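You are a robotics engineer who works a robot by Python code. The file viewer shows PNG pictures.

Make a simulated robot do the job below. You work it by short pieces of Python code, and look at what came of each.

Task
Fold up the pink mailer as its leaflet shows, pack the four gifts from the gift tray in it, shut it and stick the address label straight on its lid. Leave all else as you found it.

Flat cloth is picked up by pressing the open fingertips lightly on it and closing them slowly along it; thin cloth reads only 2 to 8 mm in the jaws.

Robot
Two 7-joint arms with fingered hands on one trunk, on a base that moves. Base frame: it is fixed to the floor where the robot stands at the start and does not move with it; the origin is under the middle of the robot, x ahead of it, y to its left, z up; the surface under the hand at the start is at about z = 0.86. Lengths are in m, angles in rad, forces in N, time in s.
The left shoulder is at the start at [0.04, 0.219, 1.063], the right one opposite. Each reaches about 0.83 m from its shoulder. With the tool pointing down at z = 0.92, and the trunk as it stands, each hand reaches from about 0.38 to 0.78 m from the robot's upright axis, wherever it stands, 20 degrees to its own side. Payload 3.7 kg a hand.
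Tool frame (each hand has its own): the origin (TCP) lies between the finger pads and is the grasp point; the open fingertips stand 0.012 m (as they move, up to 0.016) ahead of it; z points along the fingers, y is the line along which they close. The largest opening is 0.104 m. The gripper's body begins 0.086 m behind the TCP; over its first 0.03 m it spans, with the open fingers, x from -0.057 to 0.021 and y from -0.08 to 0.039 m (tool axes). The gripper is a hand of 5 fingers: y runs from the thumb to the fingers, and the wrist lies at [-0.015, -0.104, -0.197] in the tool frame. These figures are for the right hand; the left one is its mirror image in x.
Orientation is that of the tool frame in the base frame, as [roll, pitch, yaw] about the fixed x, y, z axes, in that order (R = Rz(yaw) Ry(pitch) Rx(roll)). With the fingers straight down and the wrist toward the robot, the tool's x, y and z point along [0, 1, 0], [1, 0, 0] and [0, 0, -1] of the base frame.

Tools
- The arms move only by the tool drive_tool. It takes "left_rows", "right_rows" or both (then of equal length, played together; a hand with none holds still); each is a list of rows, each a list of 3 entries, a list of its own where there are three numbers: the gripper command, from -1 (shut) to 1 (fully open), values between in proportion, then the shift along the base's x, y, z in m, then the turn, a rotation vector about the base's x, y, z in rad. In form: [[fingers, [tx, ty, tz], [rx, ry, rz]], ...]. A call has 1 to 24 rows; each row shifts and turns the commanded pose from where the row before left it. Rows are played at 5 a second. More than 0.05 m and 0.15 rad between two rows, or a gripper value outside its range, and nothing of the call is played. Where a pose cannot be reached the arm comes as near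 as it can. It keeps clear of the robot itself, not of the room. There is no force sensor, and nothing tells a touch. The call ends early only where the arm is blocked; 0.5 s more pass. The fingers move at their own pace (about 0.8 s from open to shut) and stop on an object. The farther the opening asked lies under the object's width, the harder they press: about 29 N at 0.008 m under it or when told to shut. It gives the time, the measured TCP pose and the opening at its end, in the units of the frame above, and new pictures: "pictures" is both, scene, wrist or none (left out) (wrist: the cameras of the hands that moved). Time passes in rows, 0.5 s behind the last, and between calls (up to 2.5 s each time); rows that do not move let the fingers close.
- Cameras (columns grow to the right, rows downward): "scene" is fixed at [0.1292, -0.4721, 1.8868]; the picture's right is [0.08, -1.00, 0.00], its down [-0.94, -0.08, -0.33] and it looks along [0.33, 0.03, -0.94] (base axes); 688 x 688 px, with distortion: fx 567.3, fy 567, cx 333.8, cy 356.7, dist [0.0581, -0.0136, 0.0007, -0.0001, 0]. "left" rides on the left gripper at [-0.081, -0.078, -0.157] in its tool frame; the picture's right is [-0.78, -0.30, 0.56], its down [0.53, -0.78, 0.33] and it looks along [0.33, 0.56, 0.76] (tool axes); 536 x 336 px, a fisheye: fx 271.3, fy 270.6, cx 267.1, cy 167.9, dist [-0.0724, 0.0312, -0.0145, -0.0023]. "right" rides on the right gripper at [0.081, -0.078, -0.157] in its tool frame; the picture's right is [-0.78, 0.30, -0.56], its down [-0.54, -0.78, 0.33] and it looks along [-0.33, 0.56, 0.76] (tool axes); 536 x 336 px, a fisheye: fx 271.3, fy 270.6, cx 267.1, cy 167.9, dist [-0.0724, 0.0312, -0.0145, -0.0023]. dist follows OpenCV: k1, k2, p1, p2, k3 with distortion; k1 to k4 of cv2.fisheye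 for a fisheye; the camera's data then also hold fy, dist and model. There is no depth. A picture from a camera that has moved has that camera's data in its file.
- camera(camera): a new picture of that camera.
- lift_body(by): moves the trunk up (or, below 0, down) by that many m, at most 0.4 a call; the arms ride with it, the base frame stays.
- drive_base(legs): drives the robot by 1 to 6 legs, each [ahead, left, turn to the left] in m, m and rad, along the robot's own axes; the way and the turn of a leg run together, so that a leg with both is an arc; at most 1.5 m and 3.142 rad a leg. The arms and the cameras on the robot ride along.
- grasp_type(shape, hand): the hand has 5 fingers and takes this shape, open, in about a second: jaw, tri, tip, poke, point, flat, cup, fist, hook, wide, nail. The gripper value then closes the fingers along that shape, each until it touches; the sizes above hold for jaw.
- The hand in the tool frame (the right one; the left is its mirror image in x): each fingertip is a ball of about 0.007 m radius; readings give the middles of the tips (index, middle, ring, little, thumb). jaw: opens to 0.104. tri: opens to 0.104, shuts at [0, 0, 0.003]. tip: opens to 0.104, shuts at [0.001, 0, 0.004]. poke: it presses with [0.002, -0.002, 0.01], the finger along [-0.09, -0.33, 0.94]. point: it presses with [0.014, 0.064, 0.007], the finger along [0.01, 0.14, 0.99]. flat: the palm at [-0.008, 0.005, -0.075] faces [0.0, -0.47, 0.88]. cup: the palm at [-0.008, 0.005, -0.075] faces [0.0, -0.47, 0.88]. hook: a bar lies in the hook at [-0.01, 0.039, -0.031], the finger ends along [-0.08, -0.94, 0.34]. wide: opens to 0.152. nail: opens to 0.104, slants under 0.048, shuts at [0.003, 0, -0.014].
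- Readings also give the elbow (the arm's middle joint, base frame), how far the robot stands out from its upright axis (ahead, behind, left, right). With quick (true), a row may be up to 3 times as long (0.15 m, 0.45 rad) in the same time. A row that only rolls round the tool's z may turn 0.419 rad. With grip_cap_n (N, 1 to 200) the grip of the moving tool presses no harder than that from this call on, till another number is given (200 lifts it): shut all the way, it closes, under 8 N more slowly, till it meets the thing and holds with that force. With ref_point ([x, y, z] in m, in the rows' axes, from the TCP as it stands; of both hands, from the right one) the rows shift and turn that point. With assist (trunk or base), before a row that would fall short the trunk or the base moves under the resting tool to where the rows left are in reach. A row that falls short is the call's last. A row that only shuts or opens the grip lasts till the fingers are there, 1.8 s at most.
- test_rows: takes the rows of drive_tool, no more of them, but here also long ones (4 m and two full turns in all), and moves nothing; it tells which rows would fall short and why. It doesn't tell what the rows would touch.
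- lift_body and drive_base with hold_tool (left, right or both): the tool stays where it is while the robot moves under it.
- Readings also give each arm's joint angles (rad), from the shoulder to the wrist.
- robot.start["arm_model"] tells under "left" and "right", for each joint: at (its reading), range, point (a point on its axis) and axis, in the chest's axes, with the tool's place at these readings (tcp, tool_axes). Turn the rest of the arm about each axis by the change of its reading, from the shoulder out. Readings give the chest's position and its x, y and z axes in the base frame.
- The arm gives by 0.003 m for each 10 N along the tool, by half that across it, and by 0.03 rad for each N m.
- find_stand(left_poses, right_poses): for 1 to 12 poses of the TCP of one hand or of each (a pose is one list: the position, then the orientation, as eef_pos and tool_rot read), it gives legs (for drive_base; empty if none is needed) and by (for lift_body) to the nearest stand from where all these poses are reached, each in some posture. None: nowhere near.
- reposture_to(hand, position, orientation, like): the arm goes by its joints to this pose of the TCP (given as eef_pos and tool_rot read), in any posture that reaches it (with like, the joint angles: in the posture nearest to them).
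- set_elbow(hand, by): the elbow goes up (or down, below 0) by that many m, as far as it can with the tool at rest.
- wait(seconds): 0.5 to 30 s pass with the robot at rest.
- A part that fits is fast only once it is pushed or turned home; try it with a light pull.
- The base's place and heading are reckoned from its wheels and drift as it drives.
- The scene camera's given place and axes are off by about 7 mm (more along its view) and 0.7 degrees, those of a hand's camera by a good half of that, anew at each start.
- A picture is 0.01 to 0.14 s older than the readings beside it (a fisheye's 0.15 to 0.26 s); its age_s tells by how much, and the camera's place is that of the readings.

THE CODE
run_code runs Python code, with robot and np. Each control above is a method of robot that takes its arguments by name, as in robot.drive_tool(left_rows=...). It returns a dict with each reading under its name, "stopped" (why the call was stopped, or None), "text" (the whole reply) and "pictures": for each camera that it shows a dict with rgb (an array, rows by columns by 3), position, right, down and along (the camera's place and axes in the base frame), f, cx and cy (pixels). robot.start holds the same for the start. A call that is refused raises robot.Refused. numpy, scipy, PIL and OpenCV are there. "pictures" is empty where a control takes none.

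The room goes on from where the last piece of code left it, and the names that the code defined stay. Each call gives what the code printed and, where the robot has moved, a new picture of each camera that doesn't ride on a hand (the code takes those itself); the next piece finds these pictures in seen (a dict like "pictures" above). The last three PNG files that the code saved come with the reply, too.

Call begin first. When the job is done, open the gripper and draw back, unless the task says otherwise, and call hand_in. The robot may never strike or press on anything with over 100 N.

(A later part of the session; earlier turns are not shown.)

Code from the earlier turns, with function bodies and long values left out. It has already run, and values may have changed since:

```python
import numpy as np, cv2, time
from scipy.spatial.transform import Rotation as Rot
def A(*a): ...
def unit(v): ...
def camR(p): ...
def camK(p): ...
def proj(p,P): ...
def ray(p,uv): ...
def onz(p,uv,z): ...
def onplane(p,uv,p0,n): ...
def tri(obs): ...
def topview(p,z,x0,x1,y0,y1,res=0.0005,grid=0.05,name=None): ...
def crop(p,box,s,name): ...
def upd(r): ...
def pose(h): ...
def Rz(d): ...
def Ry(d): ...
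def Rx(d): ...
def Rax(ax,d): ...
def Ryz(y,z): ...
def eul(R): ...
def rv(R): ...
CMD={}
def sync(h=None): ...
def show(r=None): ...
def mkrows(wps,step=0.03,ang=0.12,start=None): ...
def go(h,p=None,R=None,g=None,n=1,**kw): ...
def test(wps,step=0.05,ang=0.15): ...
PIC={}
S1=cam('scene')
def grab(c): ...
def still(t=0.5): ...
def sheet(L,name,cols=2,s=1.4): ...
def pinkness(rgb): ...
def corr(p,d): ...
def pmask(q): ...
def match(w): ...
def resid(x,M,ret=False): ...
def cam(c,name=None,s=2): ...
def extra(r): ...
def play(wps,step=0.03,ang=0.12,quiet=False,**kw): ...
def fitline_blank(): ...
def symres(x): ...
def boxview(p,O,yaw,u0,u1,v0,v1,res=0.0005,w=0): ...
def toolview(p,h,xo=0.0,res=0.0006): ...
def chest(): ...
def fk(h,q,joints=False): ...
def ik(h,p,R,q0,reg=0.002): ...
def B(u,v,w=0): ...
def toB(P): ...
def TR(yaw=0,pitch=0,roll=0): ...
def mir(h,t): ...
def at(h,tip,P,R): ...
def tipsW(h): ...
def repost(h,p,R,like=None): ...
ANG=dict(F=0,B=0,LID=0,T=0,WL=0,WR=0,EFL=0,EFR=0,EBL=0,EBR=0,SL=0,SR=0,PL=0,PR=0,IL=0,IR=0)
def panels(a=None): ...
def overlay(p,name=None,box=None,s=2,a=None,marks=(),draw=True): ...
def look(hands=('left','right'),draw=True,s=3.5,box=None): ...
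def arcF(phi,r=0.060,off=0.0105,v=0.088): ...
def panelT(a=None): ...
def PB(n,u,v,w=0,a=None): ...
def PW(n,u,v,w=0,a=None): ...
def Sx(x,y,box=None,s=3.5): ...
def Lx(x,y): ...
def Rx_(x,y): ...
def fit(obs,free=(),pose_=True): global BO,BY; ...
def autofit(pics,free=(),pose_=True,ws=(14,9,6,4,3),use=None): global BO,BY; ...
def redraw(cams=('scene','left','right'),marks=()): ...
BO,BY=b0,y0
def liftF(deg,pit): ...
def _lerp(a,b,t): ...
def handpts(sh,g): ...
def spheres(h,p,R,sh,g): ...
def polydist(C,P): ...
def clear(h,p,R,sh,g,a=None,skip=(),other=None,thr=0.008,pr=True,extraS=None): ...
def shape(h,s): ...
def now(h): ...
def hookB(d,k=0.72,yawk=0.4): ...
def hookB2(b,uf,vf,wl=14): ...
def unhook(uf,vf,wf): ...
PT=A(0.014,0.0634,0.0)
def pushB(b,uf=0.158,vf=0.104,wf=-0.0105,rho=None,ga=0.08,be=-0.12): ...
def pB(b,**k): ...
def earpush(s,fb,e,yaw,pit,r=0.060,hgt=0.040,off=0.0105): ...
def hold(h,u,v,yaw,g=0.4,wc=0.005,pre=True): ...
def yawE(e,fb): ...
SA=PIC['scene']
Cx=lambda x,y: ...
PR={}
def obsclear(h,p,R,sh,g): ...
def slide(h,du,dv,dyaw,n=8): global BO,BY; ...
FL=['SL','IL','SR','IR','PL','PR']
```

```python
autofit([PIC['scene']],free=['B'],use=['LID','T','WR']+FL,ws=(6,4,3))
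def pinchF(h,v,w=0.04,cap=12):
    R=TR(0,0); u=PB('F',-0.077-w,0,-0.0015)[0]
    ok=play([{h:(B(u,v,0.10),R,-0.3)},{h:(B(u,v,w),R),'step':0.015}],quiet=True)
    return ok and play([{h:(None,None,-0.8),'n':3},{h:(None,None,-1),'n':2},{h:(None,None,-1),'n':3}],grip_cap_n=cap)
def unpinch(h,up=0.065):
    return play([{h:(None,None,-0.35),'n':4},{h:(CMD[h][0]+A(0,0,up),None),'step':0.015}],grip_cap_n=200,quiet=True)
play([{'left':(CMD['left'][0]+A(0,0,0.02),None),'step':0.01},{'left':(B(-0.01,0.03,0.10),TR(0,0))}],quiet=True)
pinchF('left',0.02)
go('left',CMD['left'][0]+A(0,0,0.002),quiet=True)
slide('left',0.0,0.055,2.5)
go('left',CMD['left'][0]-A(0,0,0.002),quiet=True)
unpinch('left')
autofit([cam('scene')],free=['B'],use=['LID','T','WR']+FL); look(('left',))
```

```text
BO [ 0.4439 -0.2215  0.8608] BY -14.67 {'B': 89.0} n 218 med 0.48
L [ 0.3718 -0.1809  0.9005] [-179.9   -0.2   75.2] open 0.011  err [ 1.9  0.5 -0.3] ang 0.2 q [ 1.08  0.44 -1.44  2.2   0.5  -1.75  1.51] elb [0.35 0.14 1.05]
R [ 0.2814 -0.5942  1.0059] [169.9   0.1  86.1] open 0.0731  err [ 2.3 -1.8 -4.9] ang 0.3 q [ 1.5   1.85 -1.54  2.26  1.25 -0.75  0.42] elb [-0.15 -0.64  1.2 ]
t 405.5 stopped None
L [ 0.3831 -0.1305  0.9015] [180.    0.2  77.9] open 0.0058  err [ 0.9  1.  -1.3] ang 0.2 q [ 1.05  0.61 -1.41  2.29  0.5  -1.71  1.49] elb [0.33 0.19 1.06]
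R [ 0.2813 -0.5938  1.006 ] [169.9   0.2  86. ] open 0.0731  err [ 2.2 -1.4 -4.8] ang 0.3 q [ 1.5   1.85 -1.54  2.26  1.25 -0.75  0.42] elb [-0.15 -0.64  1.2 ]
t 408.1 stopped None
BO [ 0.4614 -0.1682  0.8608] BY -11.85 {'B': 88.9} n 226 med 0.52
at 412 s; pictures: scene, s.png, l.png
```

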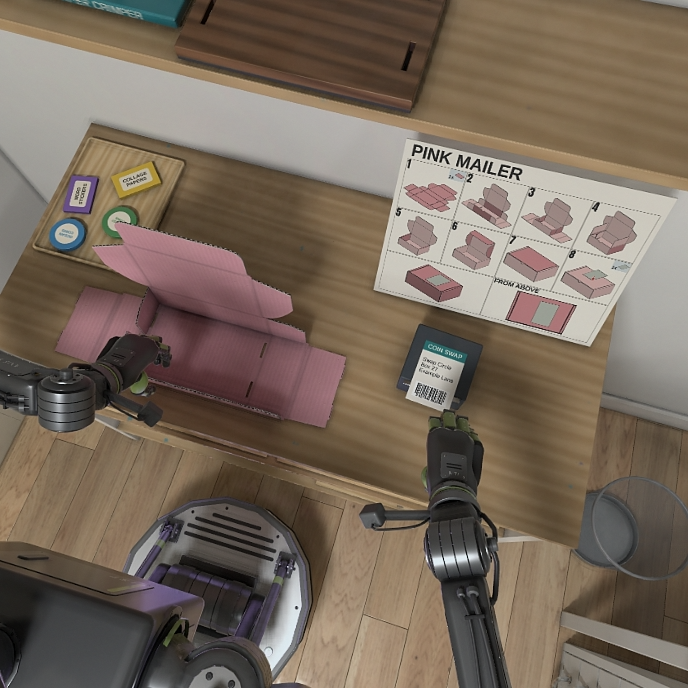

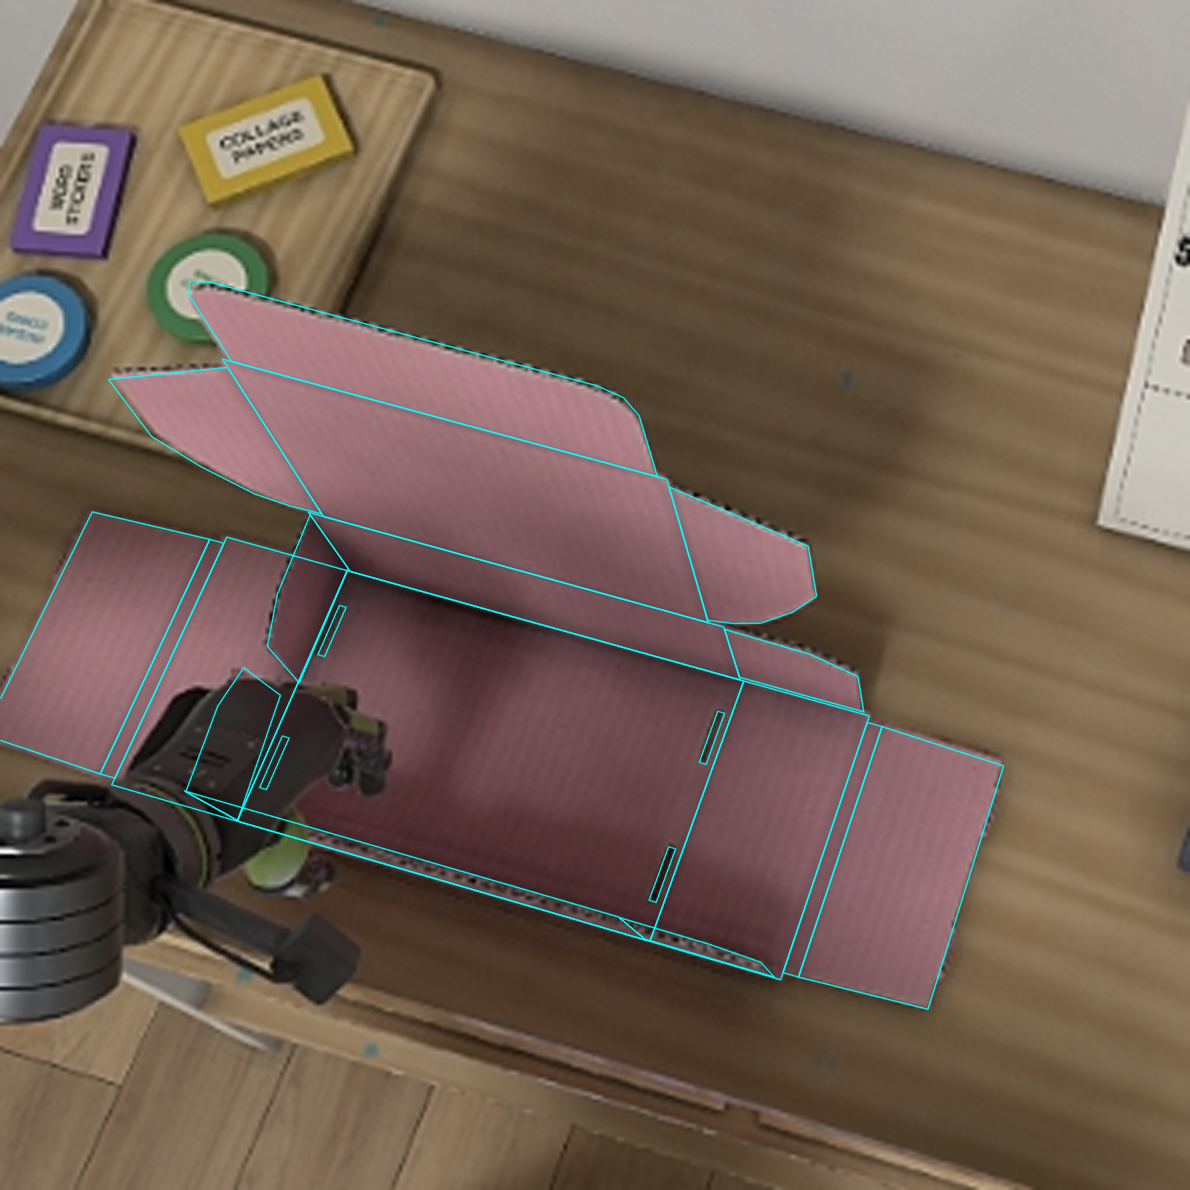

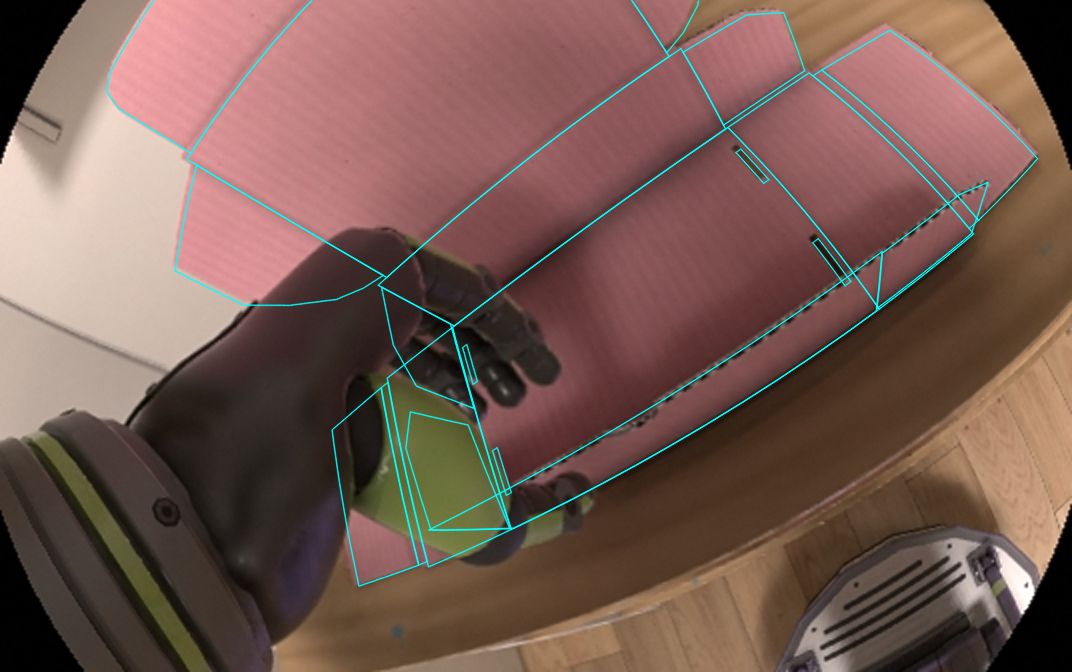

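```python
SBOX=(40,160,380,500)
play([{'left':(B(-0.008,0.01,0.10),TR(-10,0),0.4)}],quiet=True)
hold('left',-0.008,0.01,-10,pre=False,wc=0.006)
shape('right','point')
p,R,a=earpush(-1,'B',-14,70,22)
print(obsclear('right',p+Rz(BY)@A(-0.003,-0.03,0.0),R,'point',1))
wl=[{'right':(p+Rz(BY)@A(-0.06,-0.04,0.10),R)},{'right':(p+Rz(BY)@A(-0.015,-0.035,0.04),R)},{'right':(p+Rz(BY)@A(-0.003,-0.03,0.0),R)},{'right':(p,R),'step':0.012}]
r=test(wl+[{'right':earpush(-1,'B',e,yawE(e,'B'),22)[:2]} for e in range(0,136,27)])
if 'every row' in r['text']:
    play(wl); print(obsclear(*now('right')))
    play([{'right':earpush(-1,'B',e,yawE(e,'B'),22)[:2]} for e in np.arange(-6,133,6)],quiet=True); still(1)
    ANG['EBR']=132; overlay(cam('left'),'a.png')
    play([{'right':earpush(-1,'B',e,yawE(e,'B'),22)[:2]} for e in np.arange(126,70,-6)]+[{'right':(at('right',PT,B(0.0,-0.19,0.05),TR(70,22)),TR(70,22))}]); still(1)
    ANG['EBR']=89; look(('left',))
```

```text
[('printer', 'flange', 11), ('label', 'flange', 22)]
every row is in reach
right fingertips at the last pose, as now bent (base frame): [[0.475, -0.251, 0.903], [0.42, -0.325, 0.925], [0.427, -0.34, 0.927], [0.432, -0.349, 0.927], [0.441, -0.273, 0.912]]
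L [ 0.4573 -0.1571  0.8756] [179.2   0.1  67.8] open 0.0736  err [ 1.6 -0.3  8.8] ang 0.9 q [ 1.06  0.59 -1.39  1.98  0.53 -1.36  1.2 ] elb [0.34 0.19 1.06]
R [ 0.5082 -0.4145  0.8765] [158.1   0.2 148.3] open 0.0  err [ 0.9  0.1 -0.1] ang 0.2 q [ 1.16  0.8  -1.45  1.18  2.44 -0.79 -1.42] elb [ 0.15 -0.6   1.1 ]
t 420.9 stopped None
[('printer', 'flange', 25), ('label', 'wrist', 25)]
L [ 0.4575 -0.1579  0.8748] [179.6   0.1  68. ] open 0.072  err [ 1.8 -1.1  8. ] ang 0.5 q [ 1.07  0.59 -1.39  1.98  0.55 -1.37  1.2 ] elb [0.34 0.19 1.06]
R [ 0.4037 -0.4114  0.8846] [158.1  -0.2 148.2] open 0.0  err [ 0.4  0.1 -2.5] ang 0.2 q [ 1.03  1.12 -1.39  1.68  2.33 -0.64 -1.29] elb [ 0.06 -0.65  1.12]
t 430.2 stopped None
at 431 s; pictures: scene, a.png, s.png, l.png
```

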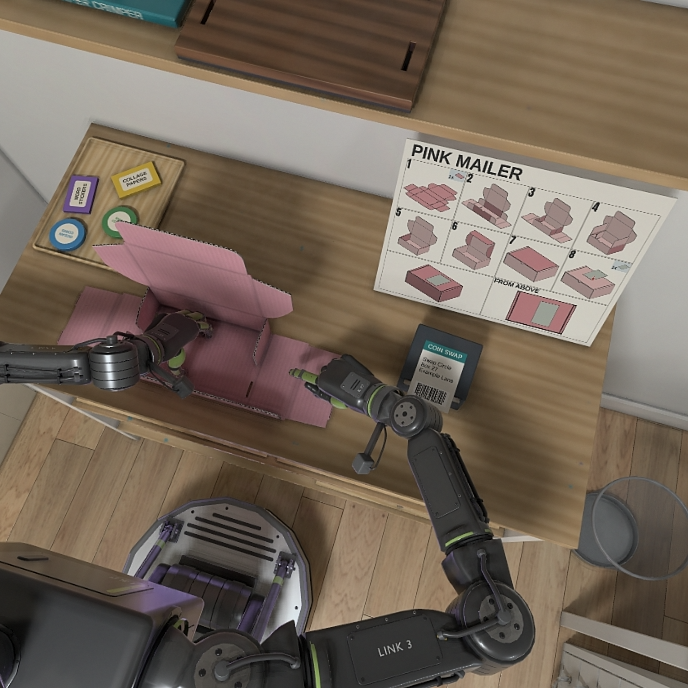

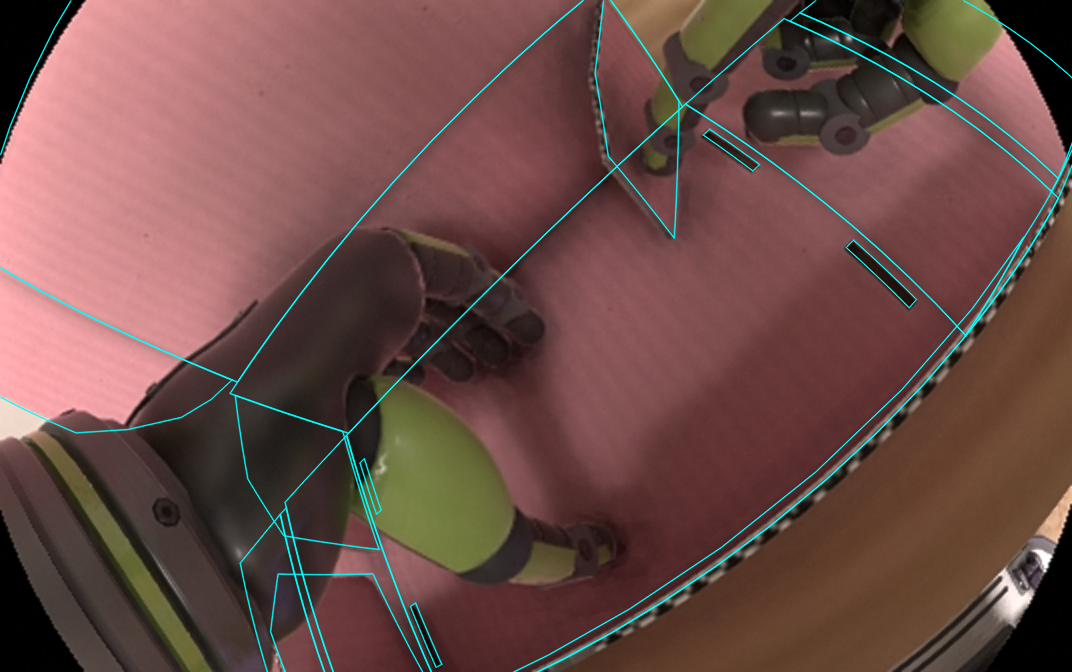

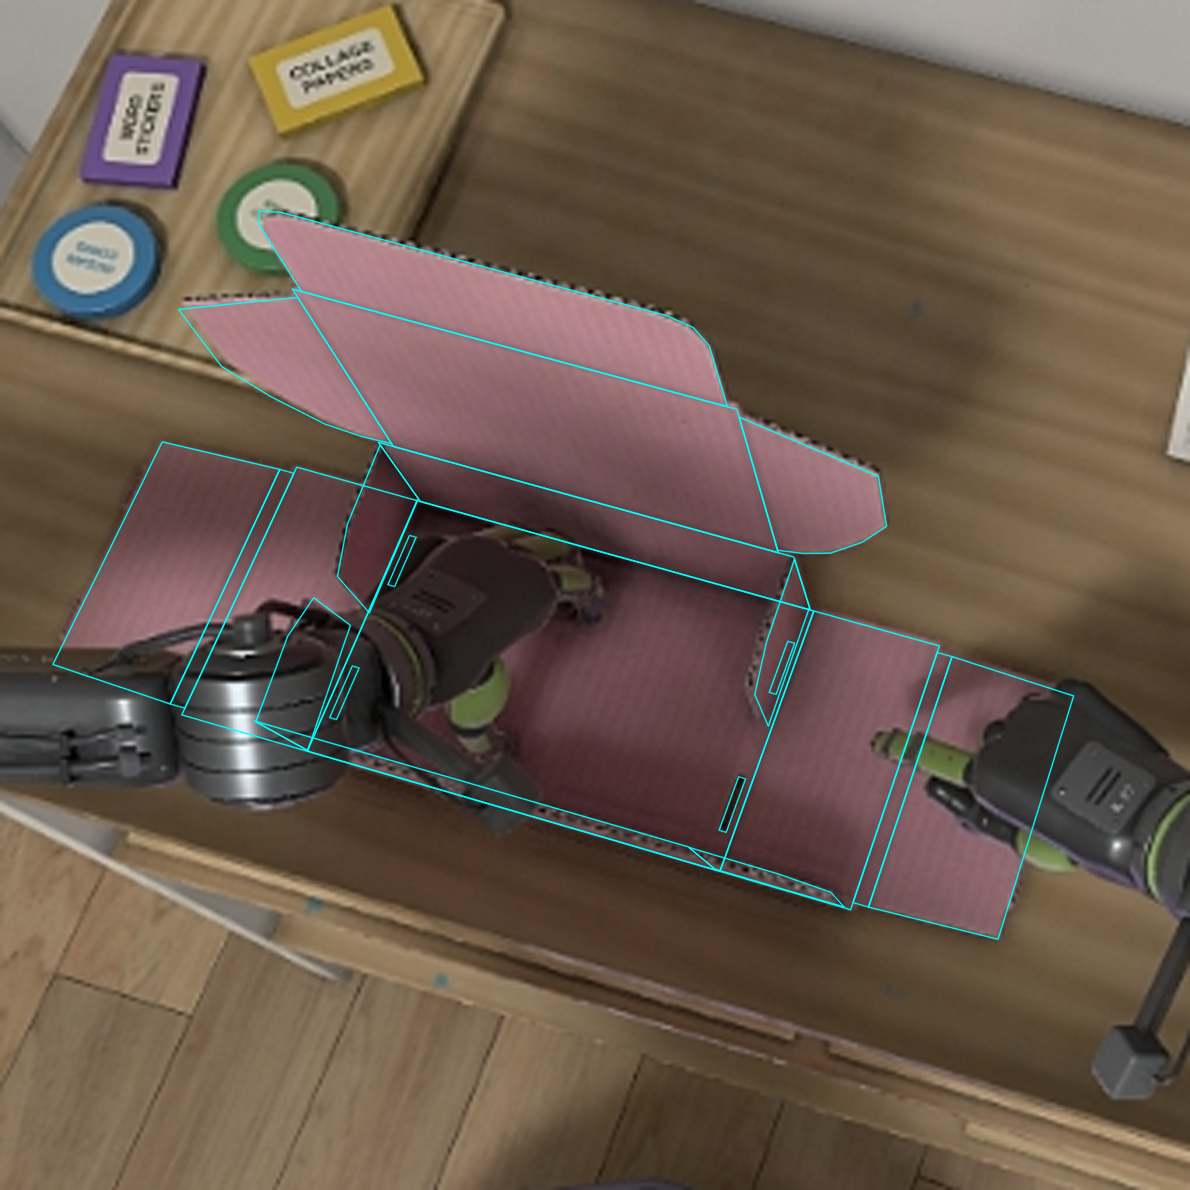

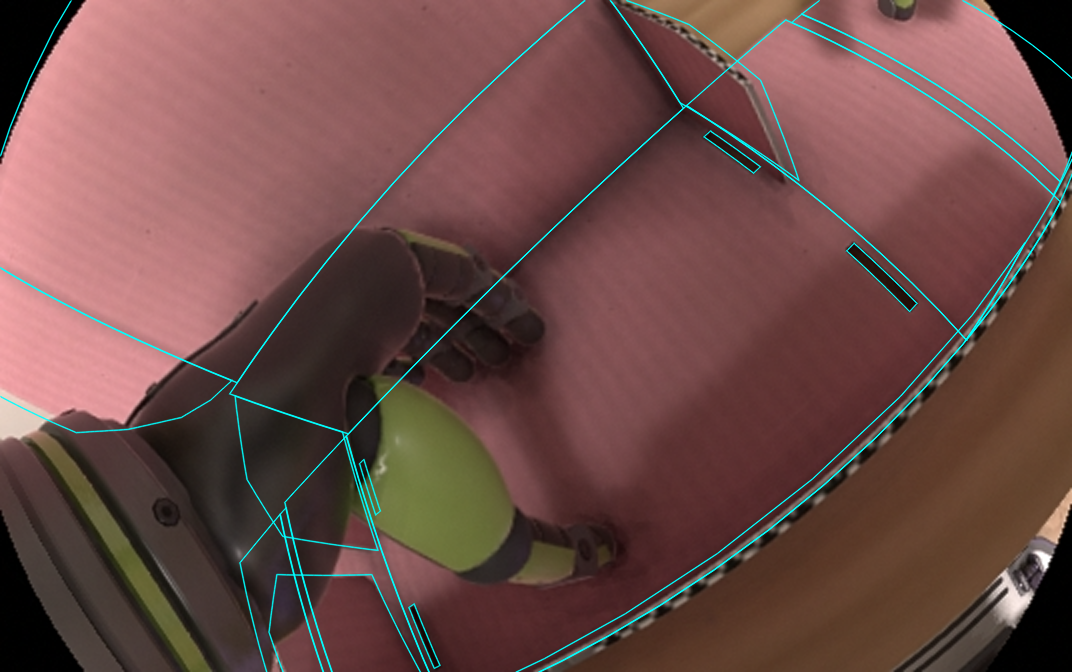

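```python
ANG.update(EBR=91,F=84)
p,R,a=earpush(-1,'F',-14,72,22)
wl=[{'right':(at('right',PT,B(-0.02,-0.225,0.05),R),R)},{'right':(p+Rz(BY)@A(0,-0.05,0.01),R)},{'right':(p,R),'step':0.015}]
r=test(wl+[{'right':earpush(-1,'F',e,72,22)[:2]} for e in range(0,136,27)])
if 'every row' in r['text']:
    play(wl,quiet=True)
    play([{'right':earpush(-1,'F',e,72,22)[:2]} for e in np.arange(-8,131,6)],quiet=True); still(1)
    ANG['EFR']=130; overlay(cam('left'),'a.png')
    play([{'right':earpush(-1,'F',e,72,22)[:2]} for e in np.arange(124,70,-6)]+[{'right':(at('right',PT,B(0.0,-0.19,0.05),TR(70,22)),TR(70,22))}]); still(1)
    ANG['EFR']=88; look(('left',))
```

```text
every row is in reach
right fingertips at the last pose, as now bent (base frame): [[0.415, -0.242, 0.904], [0.393, -0.328, 0.93], [0.403, -0.34, 0.935], [0.413, -0.347, 0.939], [0.392, -0.274, 0.917]]
L [ 0.4587 -0.1592  0.8749] [179.2   0.1  68. ] open 0.074  err [ 3.  -2.4  8.1] ang 0.8 q [ 1.06  0.59 -1.39  1.98  0.54 -1.37  1.2 ] elb [0.34 0.19 1.06]
R [ 0.4048 -0.4122  0.8848] [158.    0.  148.4] open 0.0959  err [ 1.5 -0.7 -2.3] ang 0.2 q [ 1.02  1.12 -1.36  1.67  2.32 -0.65 -1.29] elb [ 0.06 -0.65  1.11]
t 442.7 stopped None
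at 444 s; pictures: scene, a.png, s.png, l.png
```

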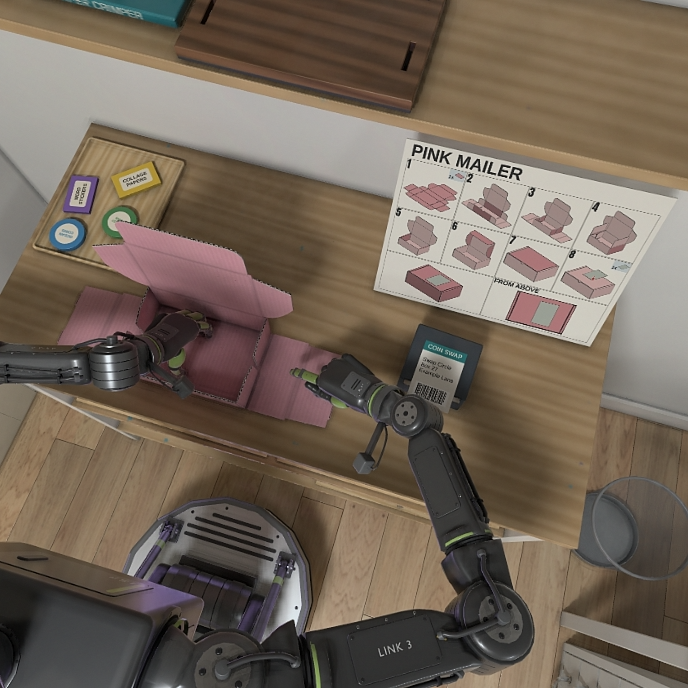

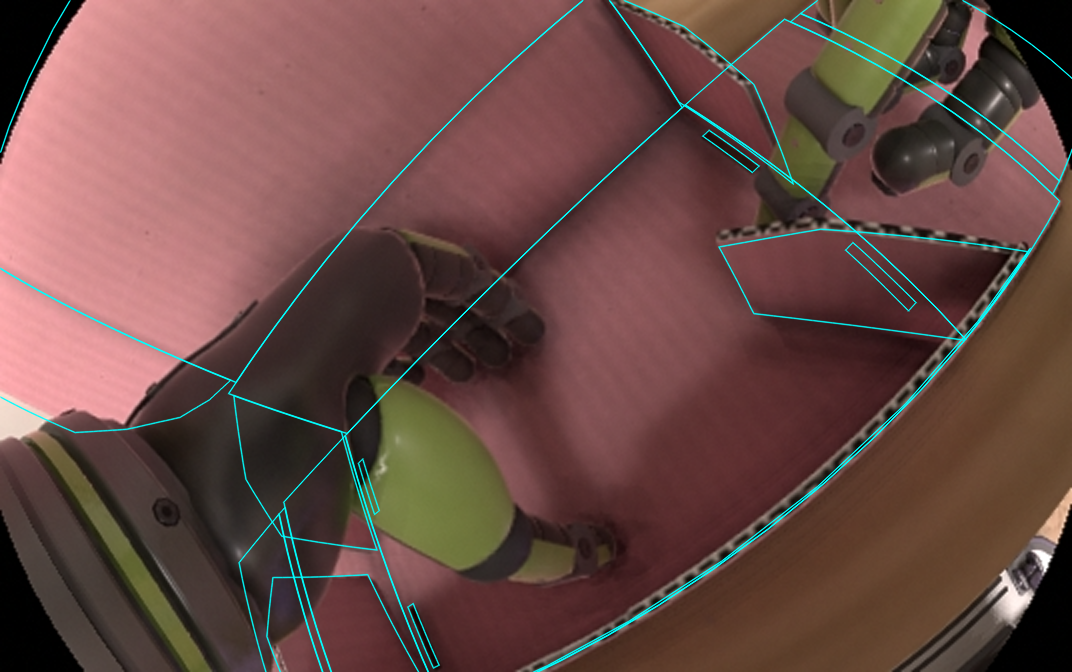

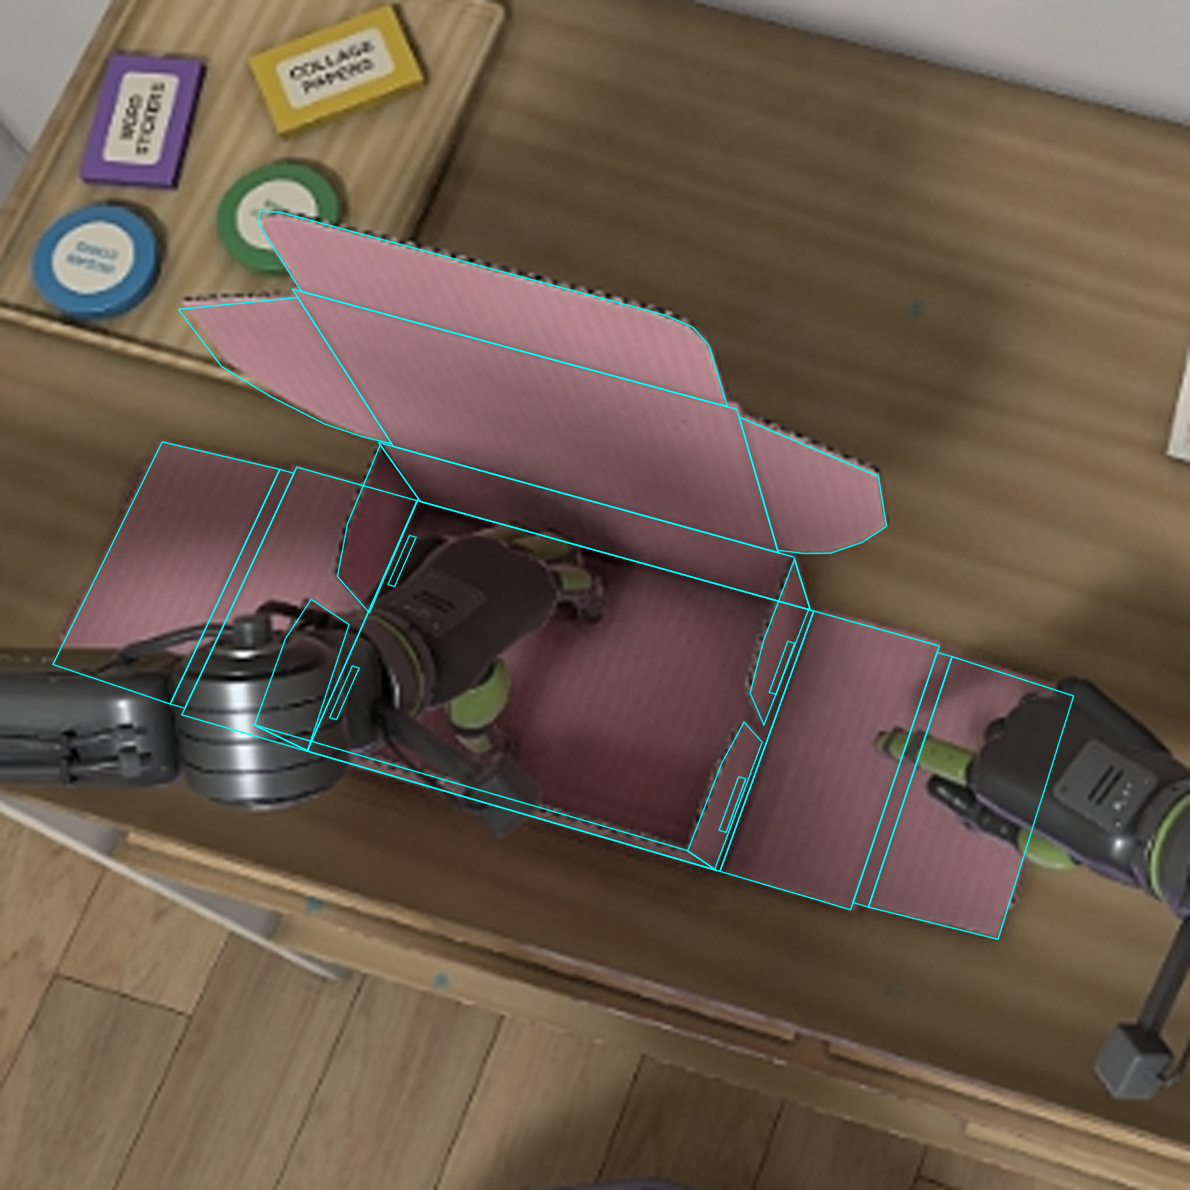

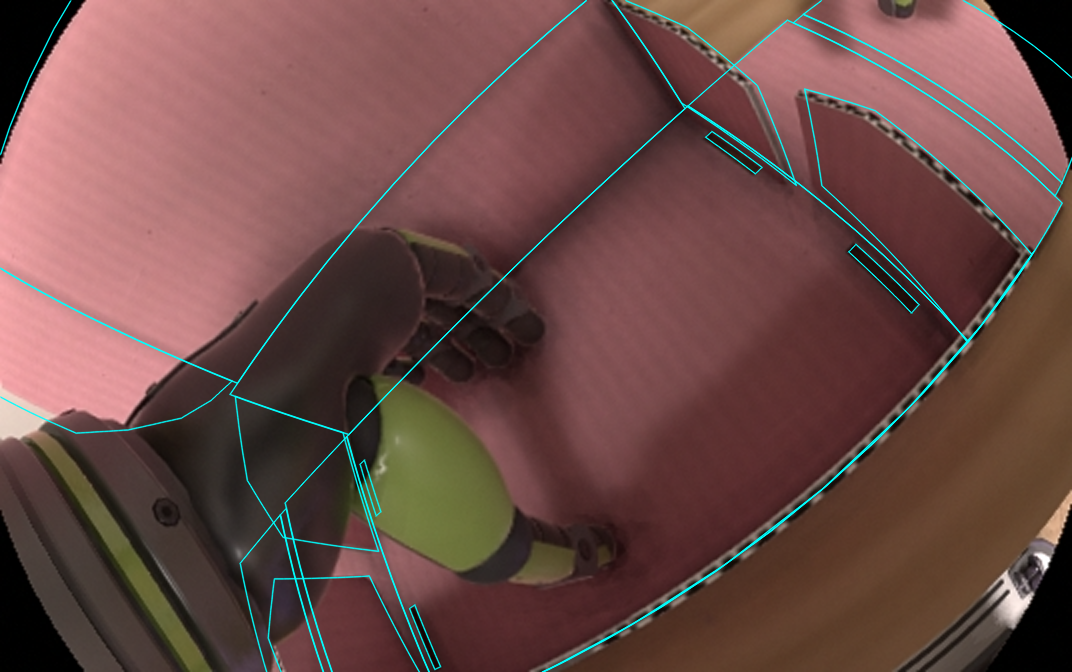

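```python
ANG.update(EFR=89)
play([{'right':(CMD['right'][0]+A(0,0,0.05),None),'left':(CMD['left'][0]+A(0,0,0.02),None),'step':0.015},{'right':(B(-0.05,-0.30,0.12),TR(80,25)),'left':(B(-0.01,0.0,0.10),TR(0,0))}],quiet=True)
shape('right','nail'); play([{'right':(None,None,-0.12),'n':4}],quiet=True)
autofit([cam('scene')],free=['B'],use=['LID','T','WR']+FL,ws=(5,4,3))
def tilt(s,t,p0,R0_,a=0.135,rho=0.06,kp=0.6):
    "box tilted about its rear corner on the far side; s: side to raise"
    C=B(0.077,-s*0.118,0); Rt=Rz(BY)@Rot.from_rotvec(A(s*rho,a,0)*t).as_matrix()@Rz(-BY)
    Rh=Rz(BY)@Rot.from_rotvec(A(s*rho,a*kp,0)*t).as_matrix()@Rz(-BY)
    return C+Rt@(p0-C),Rh@R0_
p0=B(PB('F',-0.117,0,-0.0015)[0],-0.04,0.04)
r=test([{'left':(p0+A(0,0,0.06),TR(0,0))},{'left':(p0,TR(0,0))},{'left':tilt(-1,1,p0,TR(0,0))}])
if 'every row' in r['text']:
    pinchF('left',-0.04); p0,Rp=CMD['left'][0].copy(),CMD['left'][1].copy()
    play([{'left':tilt(-1,t,p0,Rp)} for t in np.linspace(0.2,1,5)]); look()
```

```text
BO [ 0.4622 -0.1688  0.8608] BY -11.89 {'B': 88.8} n 210 med 0.52
every row is in reach
left fingertips at the last pose, as now bent (base frame): [[0.423, -0.203, 0.923], [0.427, -0.187, 0.922], [0.431, -0.17, 0.925], [0.436, -0.155, 0.938], [0.339, -0.18, 0.931]]
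L [ 0.3737 -0.1899  0.9011] [179.8   0.   78. ] open 0.0082  err [0.7 1.  0.3] ang 0.2 q [ 1.19  0.4  -1.56  2.16  0.56 -1.74  1.66] elb [0.36 0.13 1.08]
R [ 0.3508 -0.4529  0.9757] [154.9   0.  158.2] open 0.0447  err [-0.1 -1.3 -5.1] ang 0.1 q [ 1.1   1.31 -1.26  1.74  2.5  -0.99 -1.39] elb [ 0.01 -0.66  1.15]
t 455.6 stopped None
L [ 0.3822 -0.1879  0.9308] [-175.4    3.3   78.3] open 0.0061  err [ 1.2  1.3 -0.5] ang 0.1 q [ 1.23  0.45 -1.43  2.15  0.73 -1.7   1.59] elb [0.37 0.14 1.1 ]
R [ 0.3509 -0.4528  0.9757] [154.9   0.  158.2] open 0.0447  err [ 0.  -1.2 -5.1] ang 0.1 q [ 1.1   1.31 -1.26  1.74  2.5  -0.99 -1.39] elb [ 0.01 -0.66  1.15]
t 457.1 stopped None
at 457 s; pictures: scene, s.png, l.png, r.png
```

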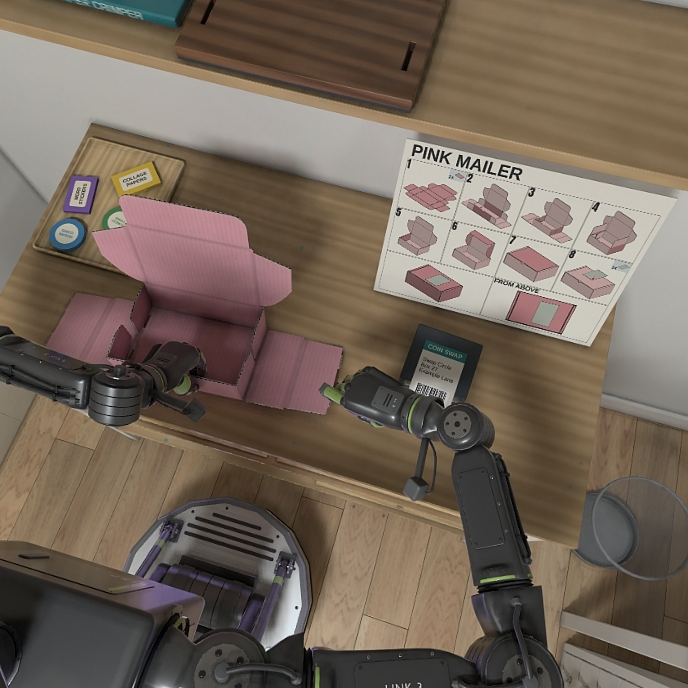

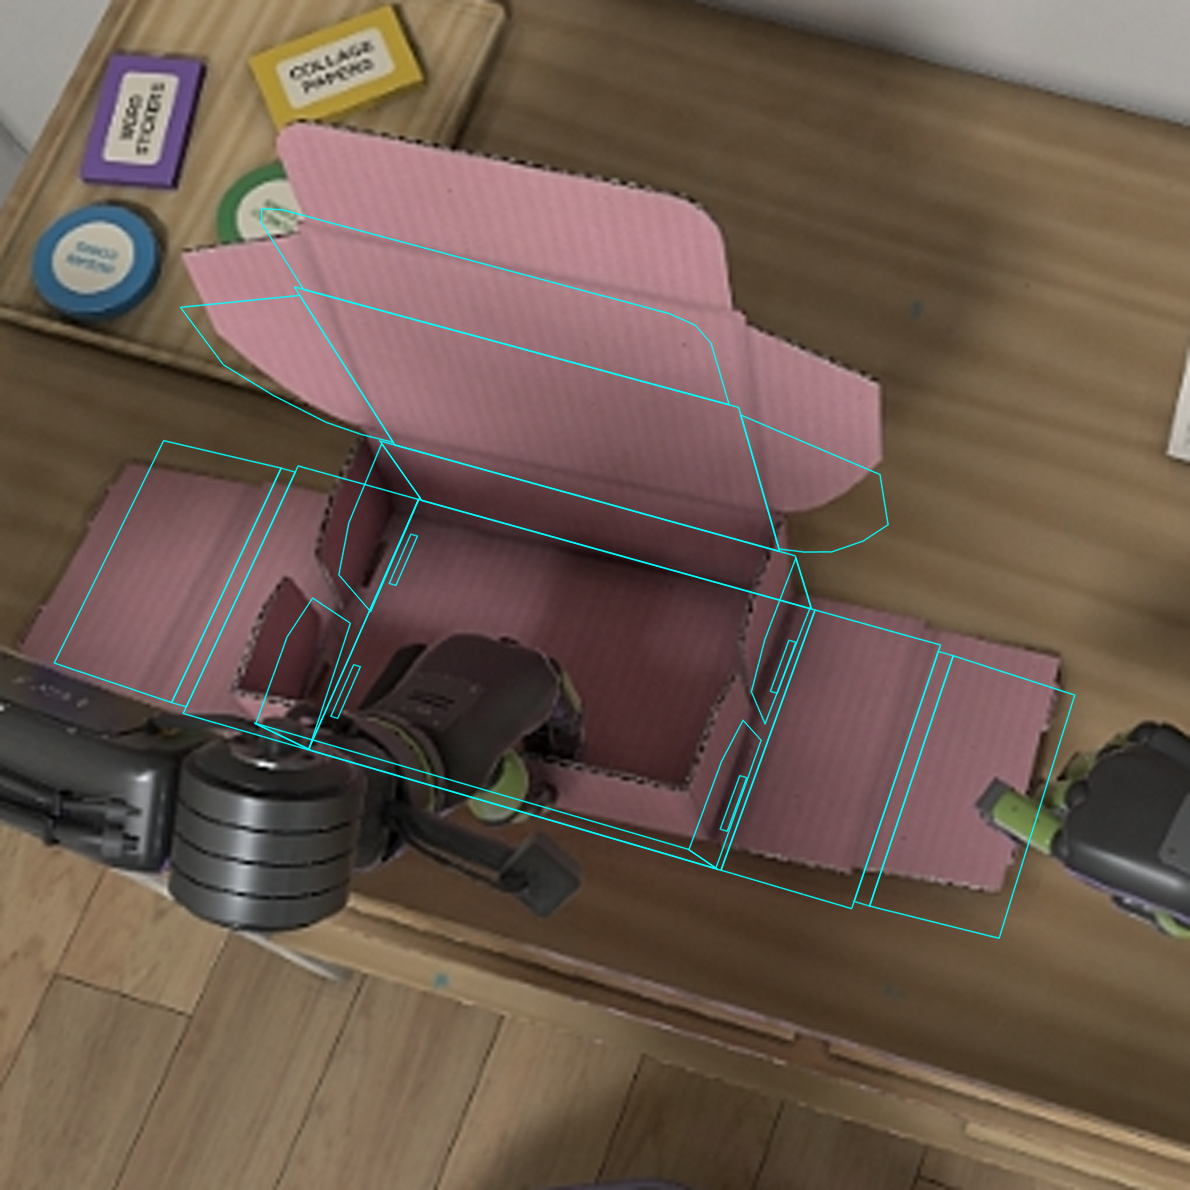

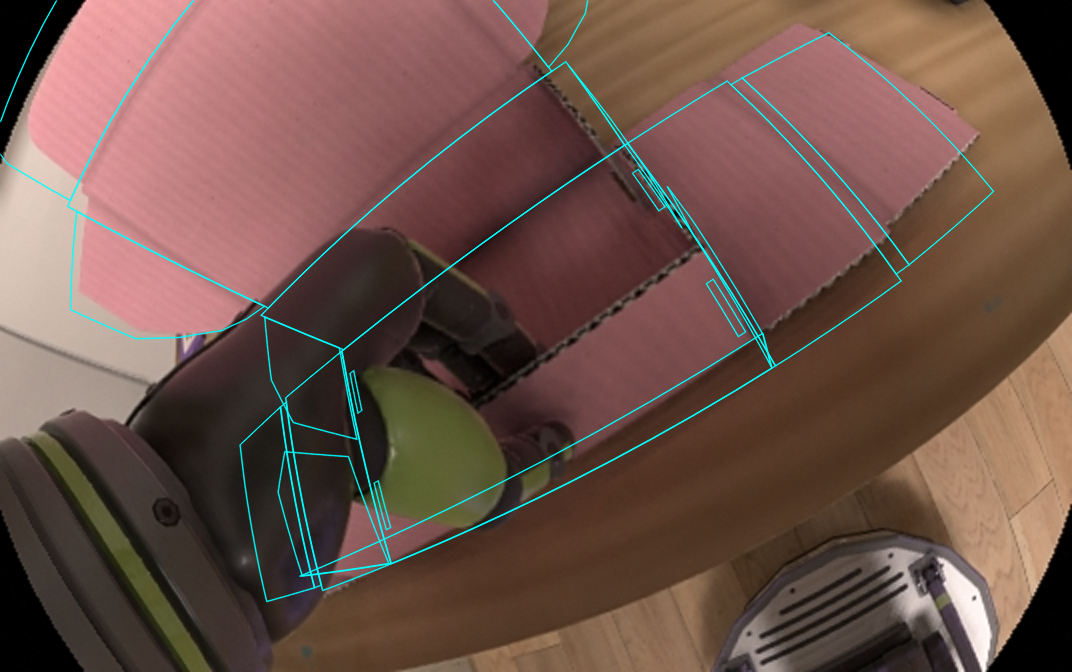

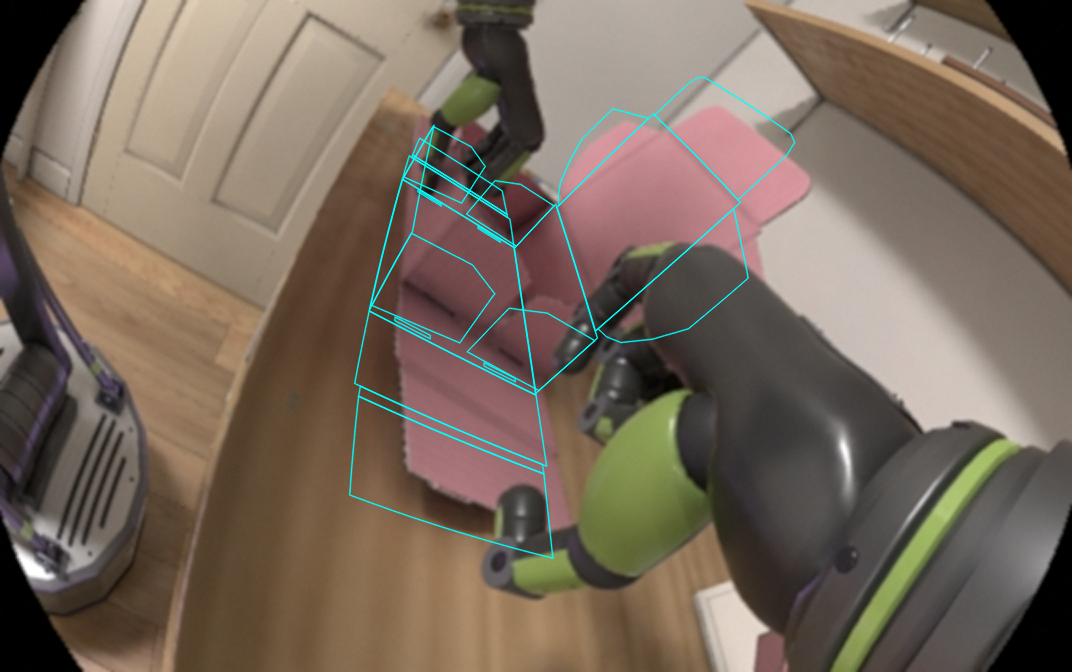

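```python
Xf,e1=tri([Sx(1000,889),Lx(980,133),Rx_(407,467)]); Xb,e2=tri([Sx(1059,655),Lx(797,22),Rx_(571,530)]); print(toB(Xf),e1,toB(Xb),e2)
```

```text
[-0.0536 -0.2657  0.0339] [0.9015381942230999, 1.4344509690537741, 0.7534251156925078] [ 0.0825 -0.2541  0.0104] [2.2676354808915358, 1.3022748314426746, 2.6571654230203046]
at 457 s; pictures: none, as the robot has not moved
```

```python
play([{'left':tilt(-1,t,p0,Rp)} for t in (1.2,1.4,1.55)]); look(draw=False)
```

```text
L [ 0.3885 -0.186   0.9456] [-172.5    5.2   78.3] open 0.0041  err [ 1.2  1.8 -1.9] ang 0.4 q [ 1.24  0.48 -1.36  2.13  0.82 -1.67  1.54] elb [0.36 0.15 1.1 ]
R [ 0.3509 -0.4529  0.9758] [154.9   0.  158.2] open 0.0447  err [ 0.  -1.3 -5. ] ang 0.1 q [ 1.1   1.31 -1.26  1.74  2.5  -0.99 -1.39] elb [ 0.01 -0.66  1.15]
t 458.0 stopped None
at 458 s; pictures: scene, s.png, l.png, r.png
```

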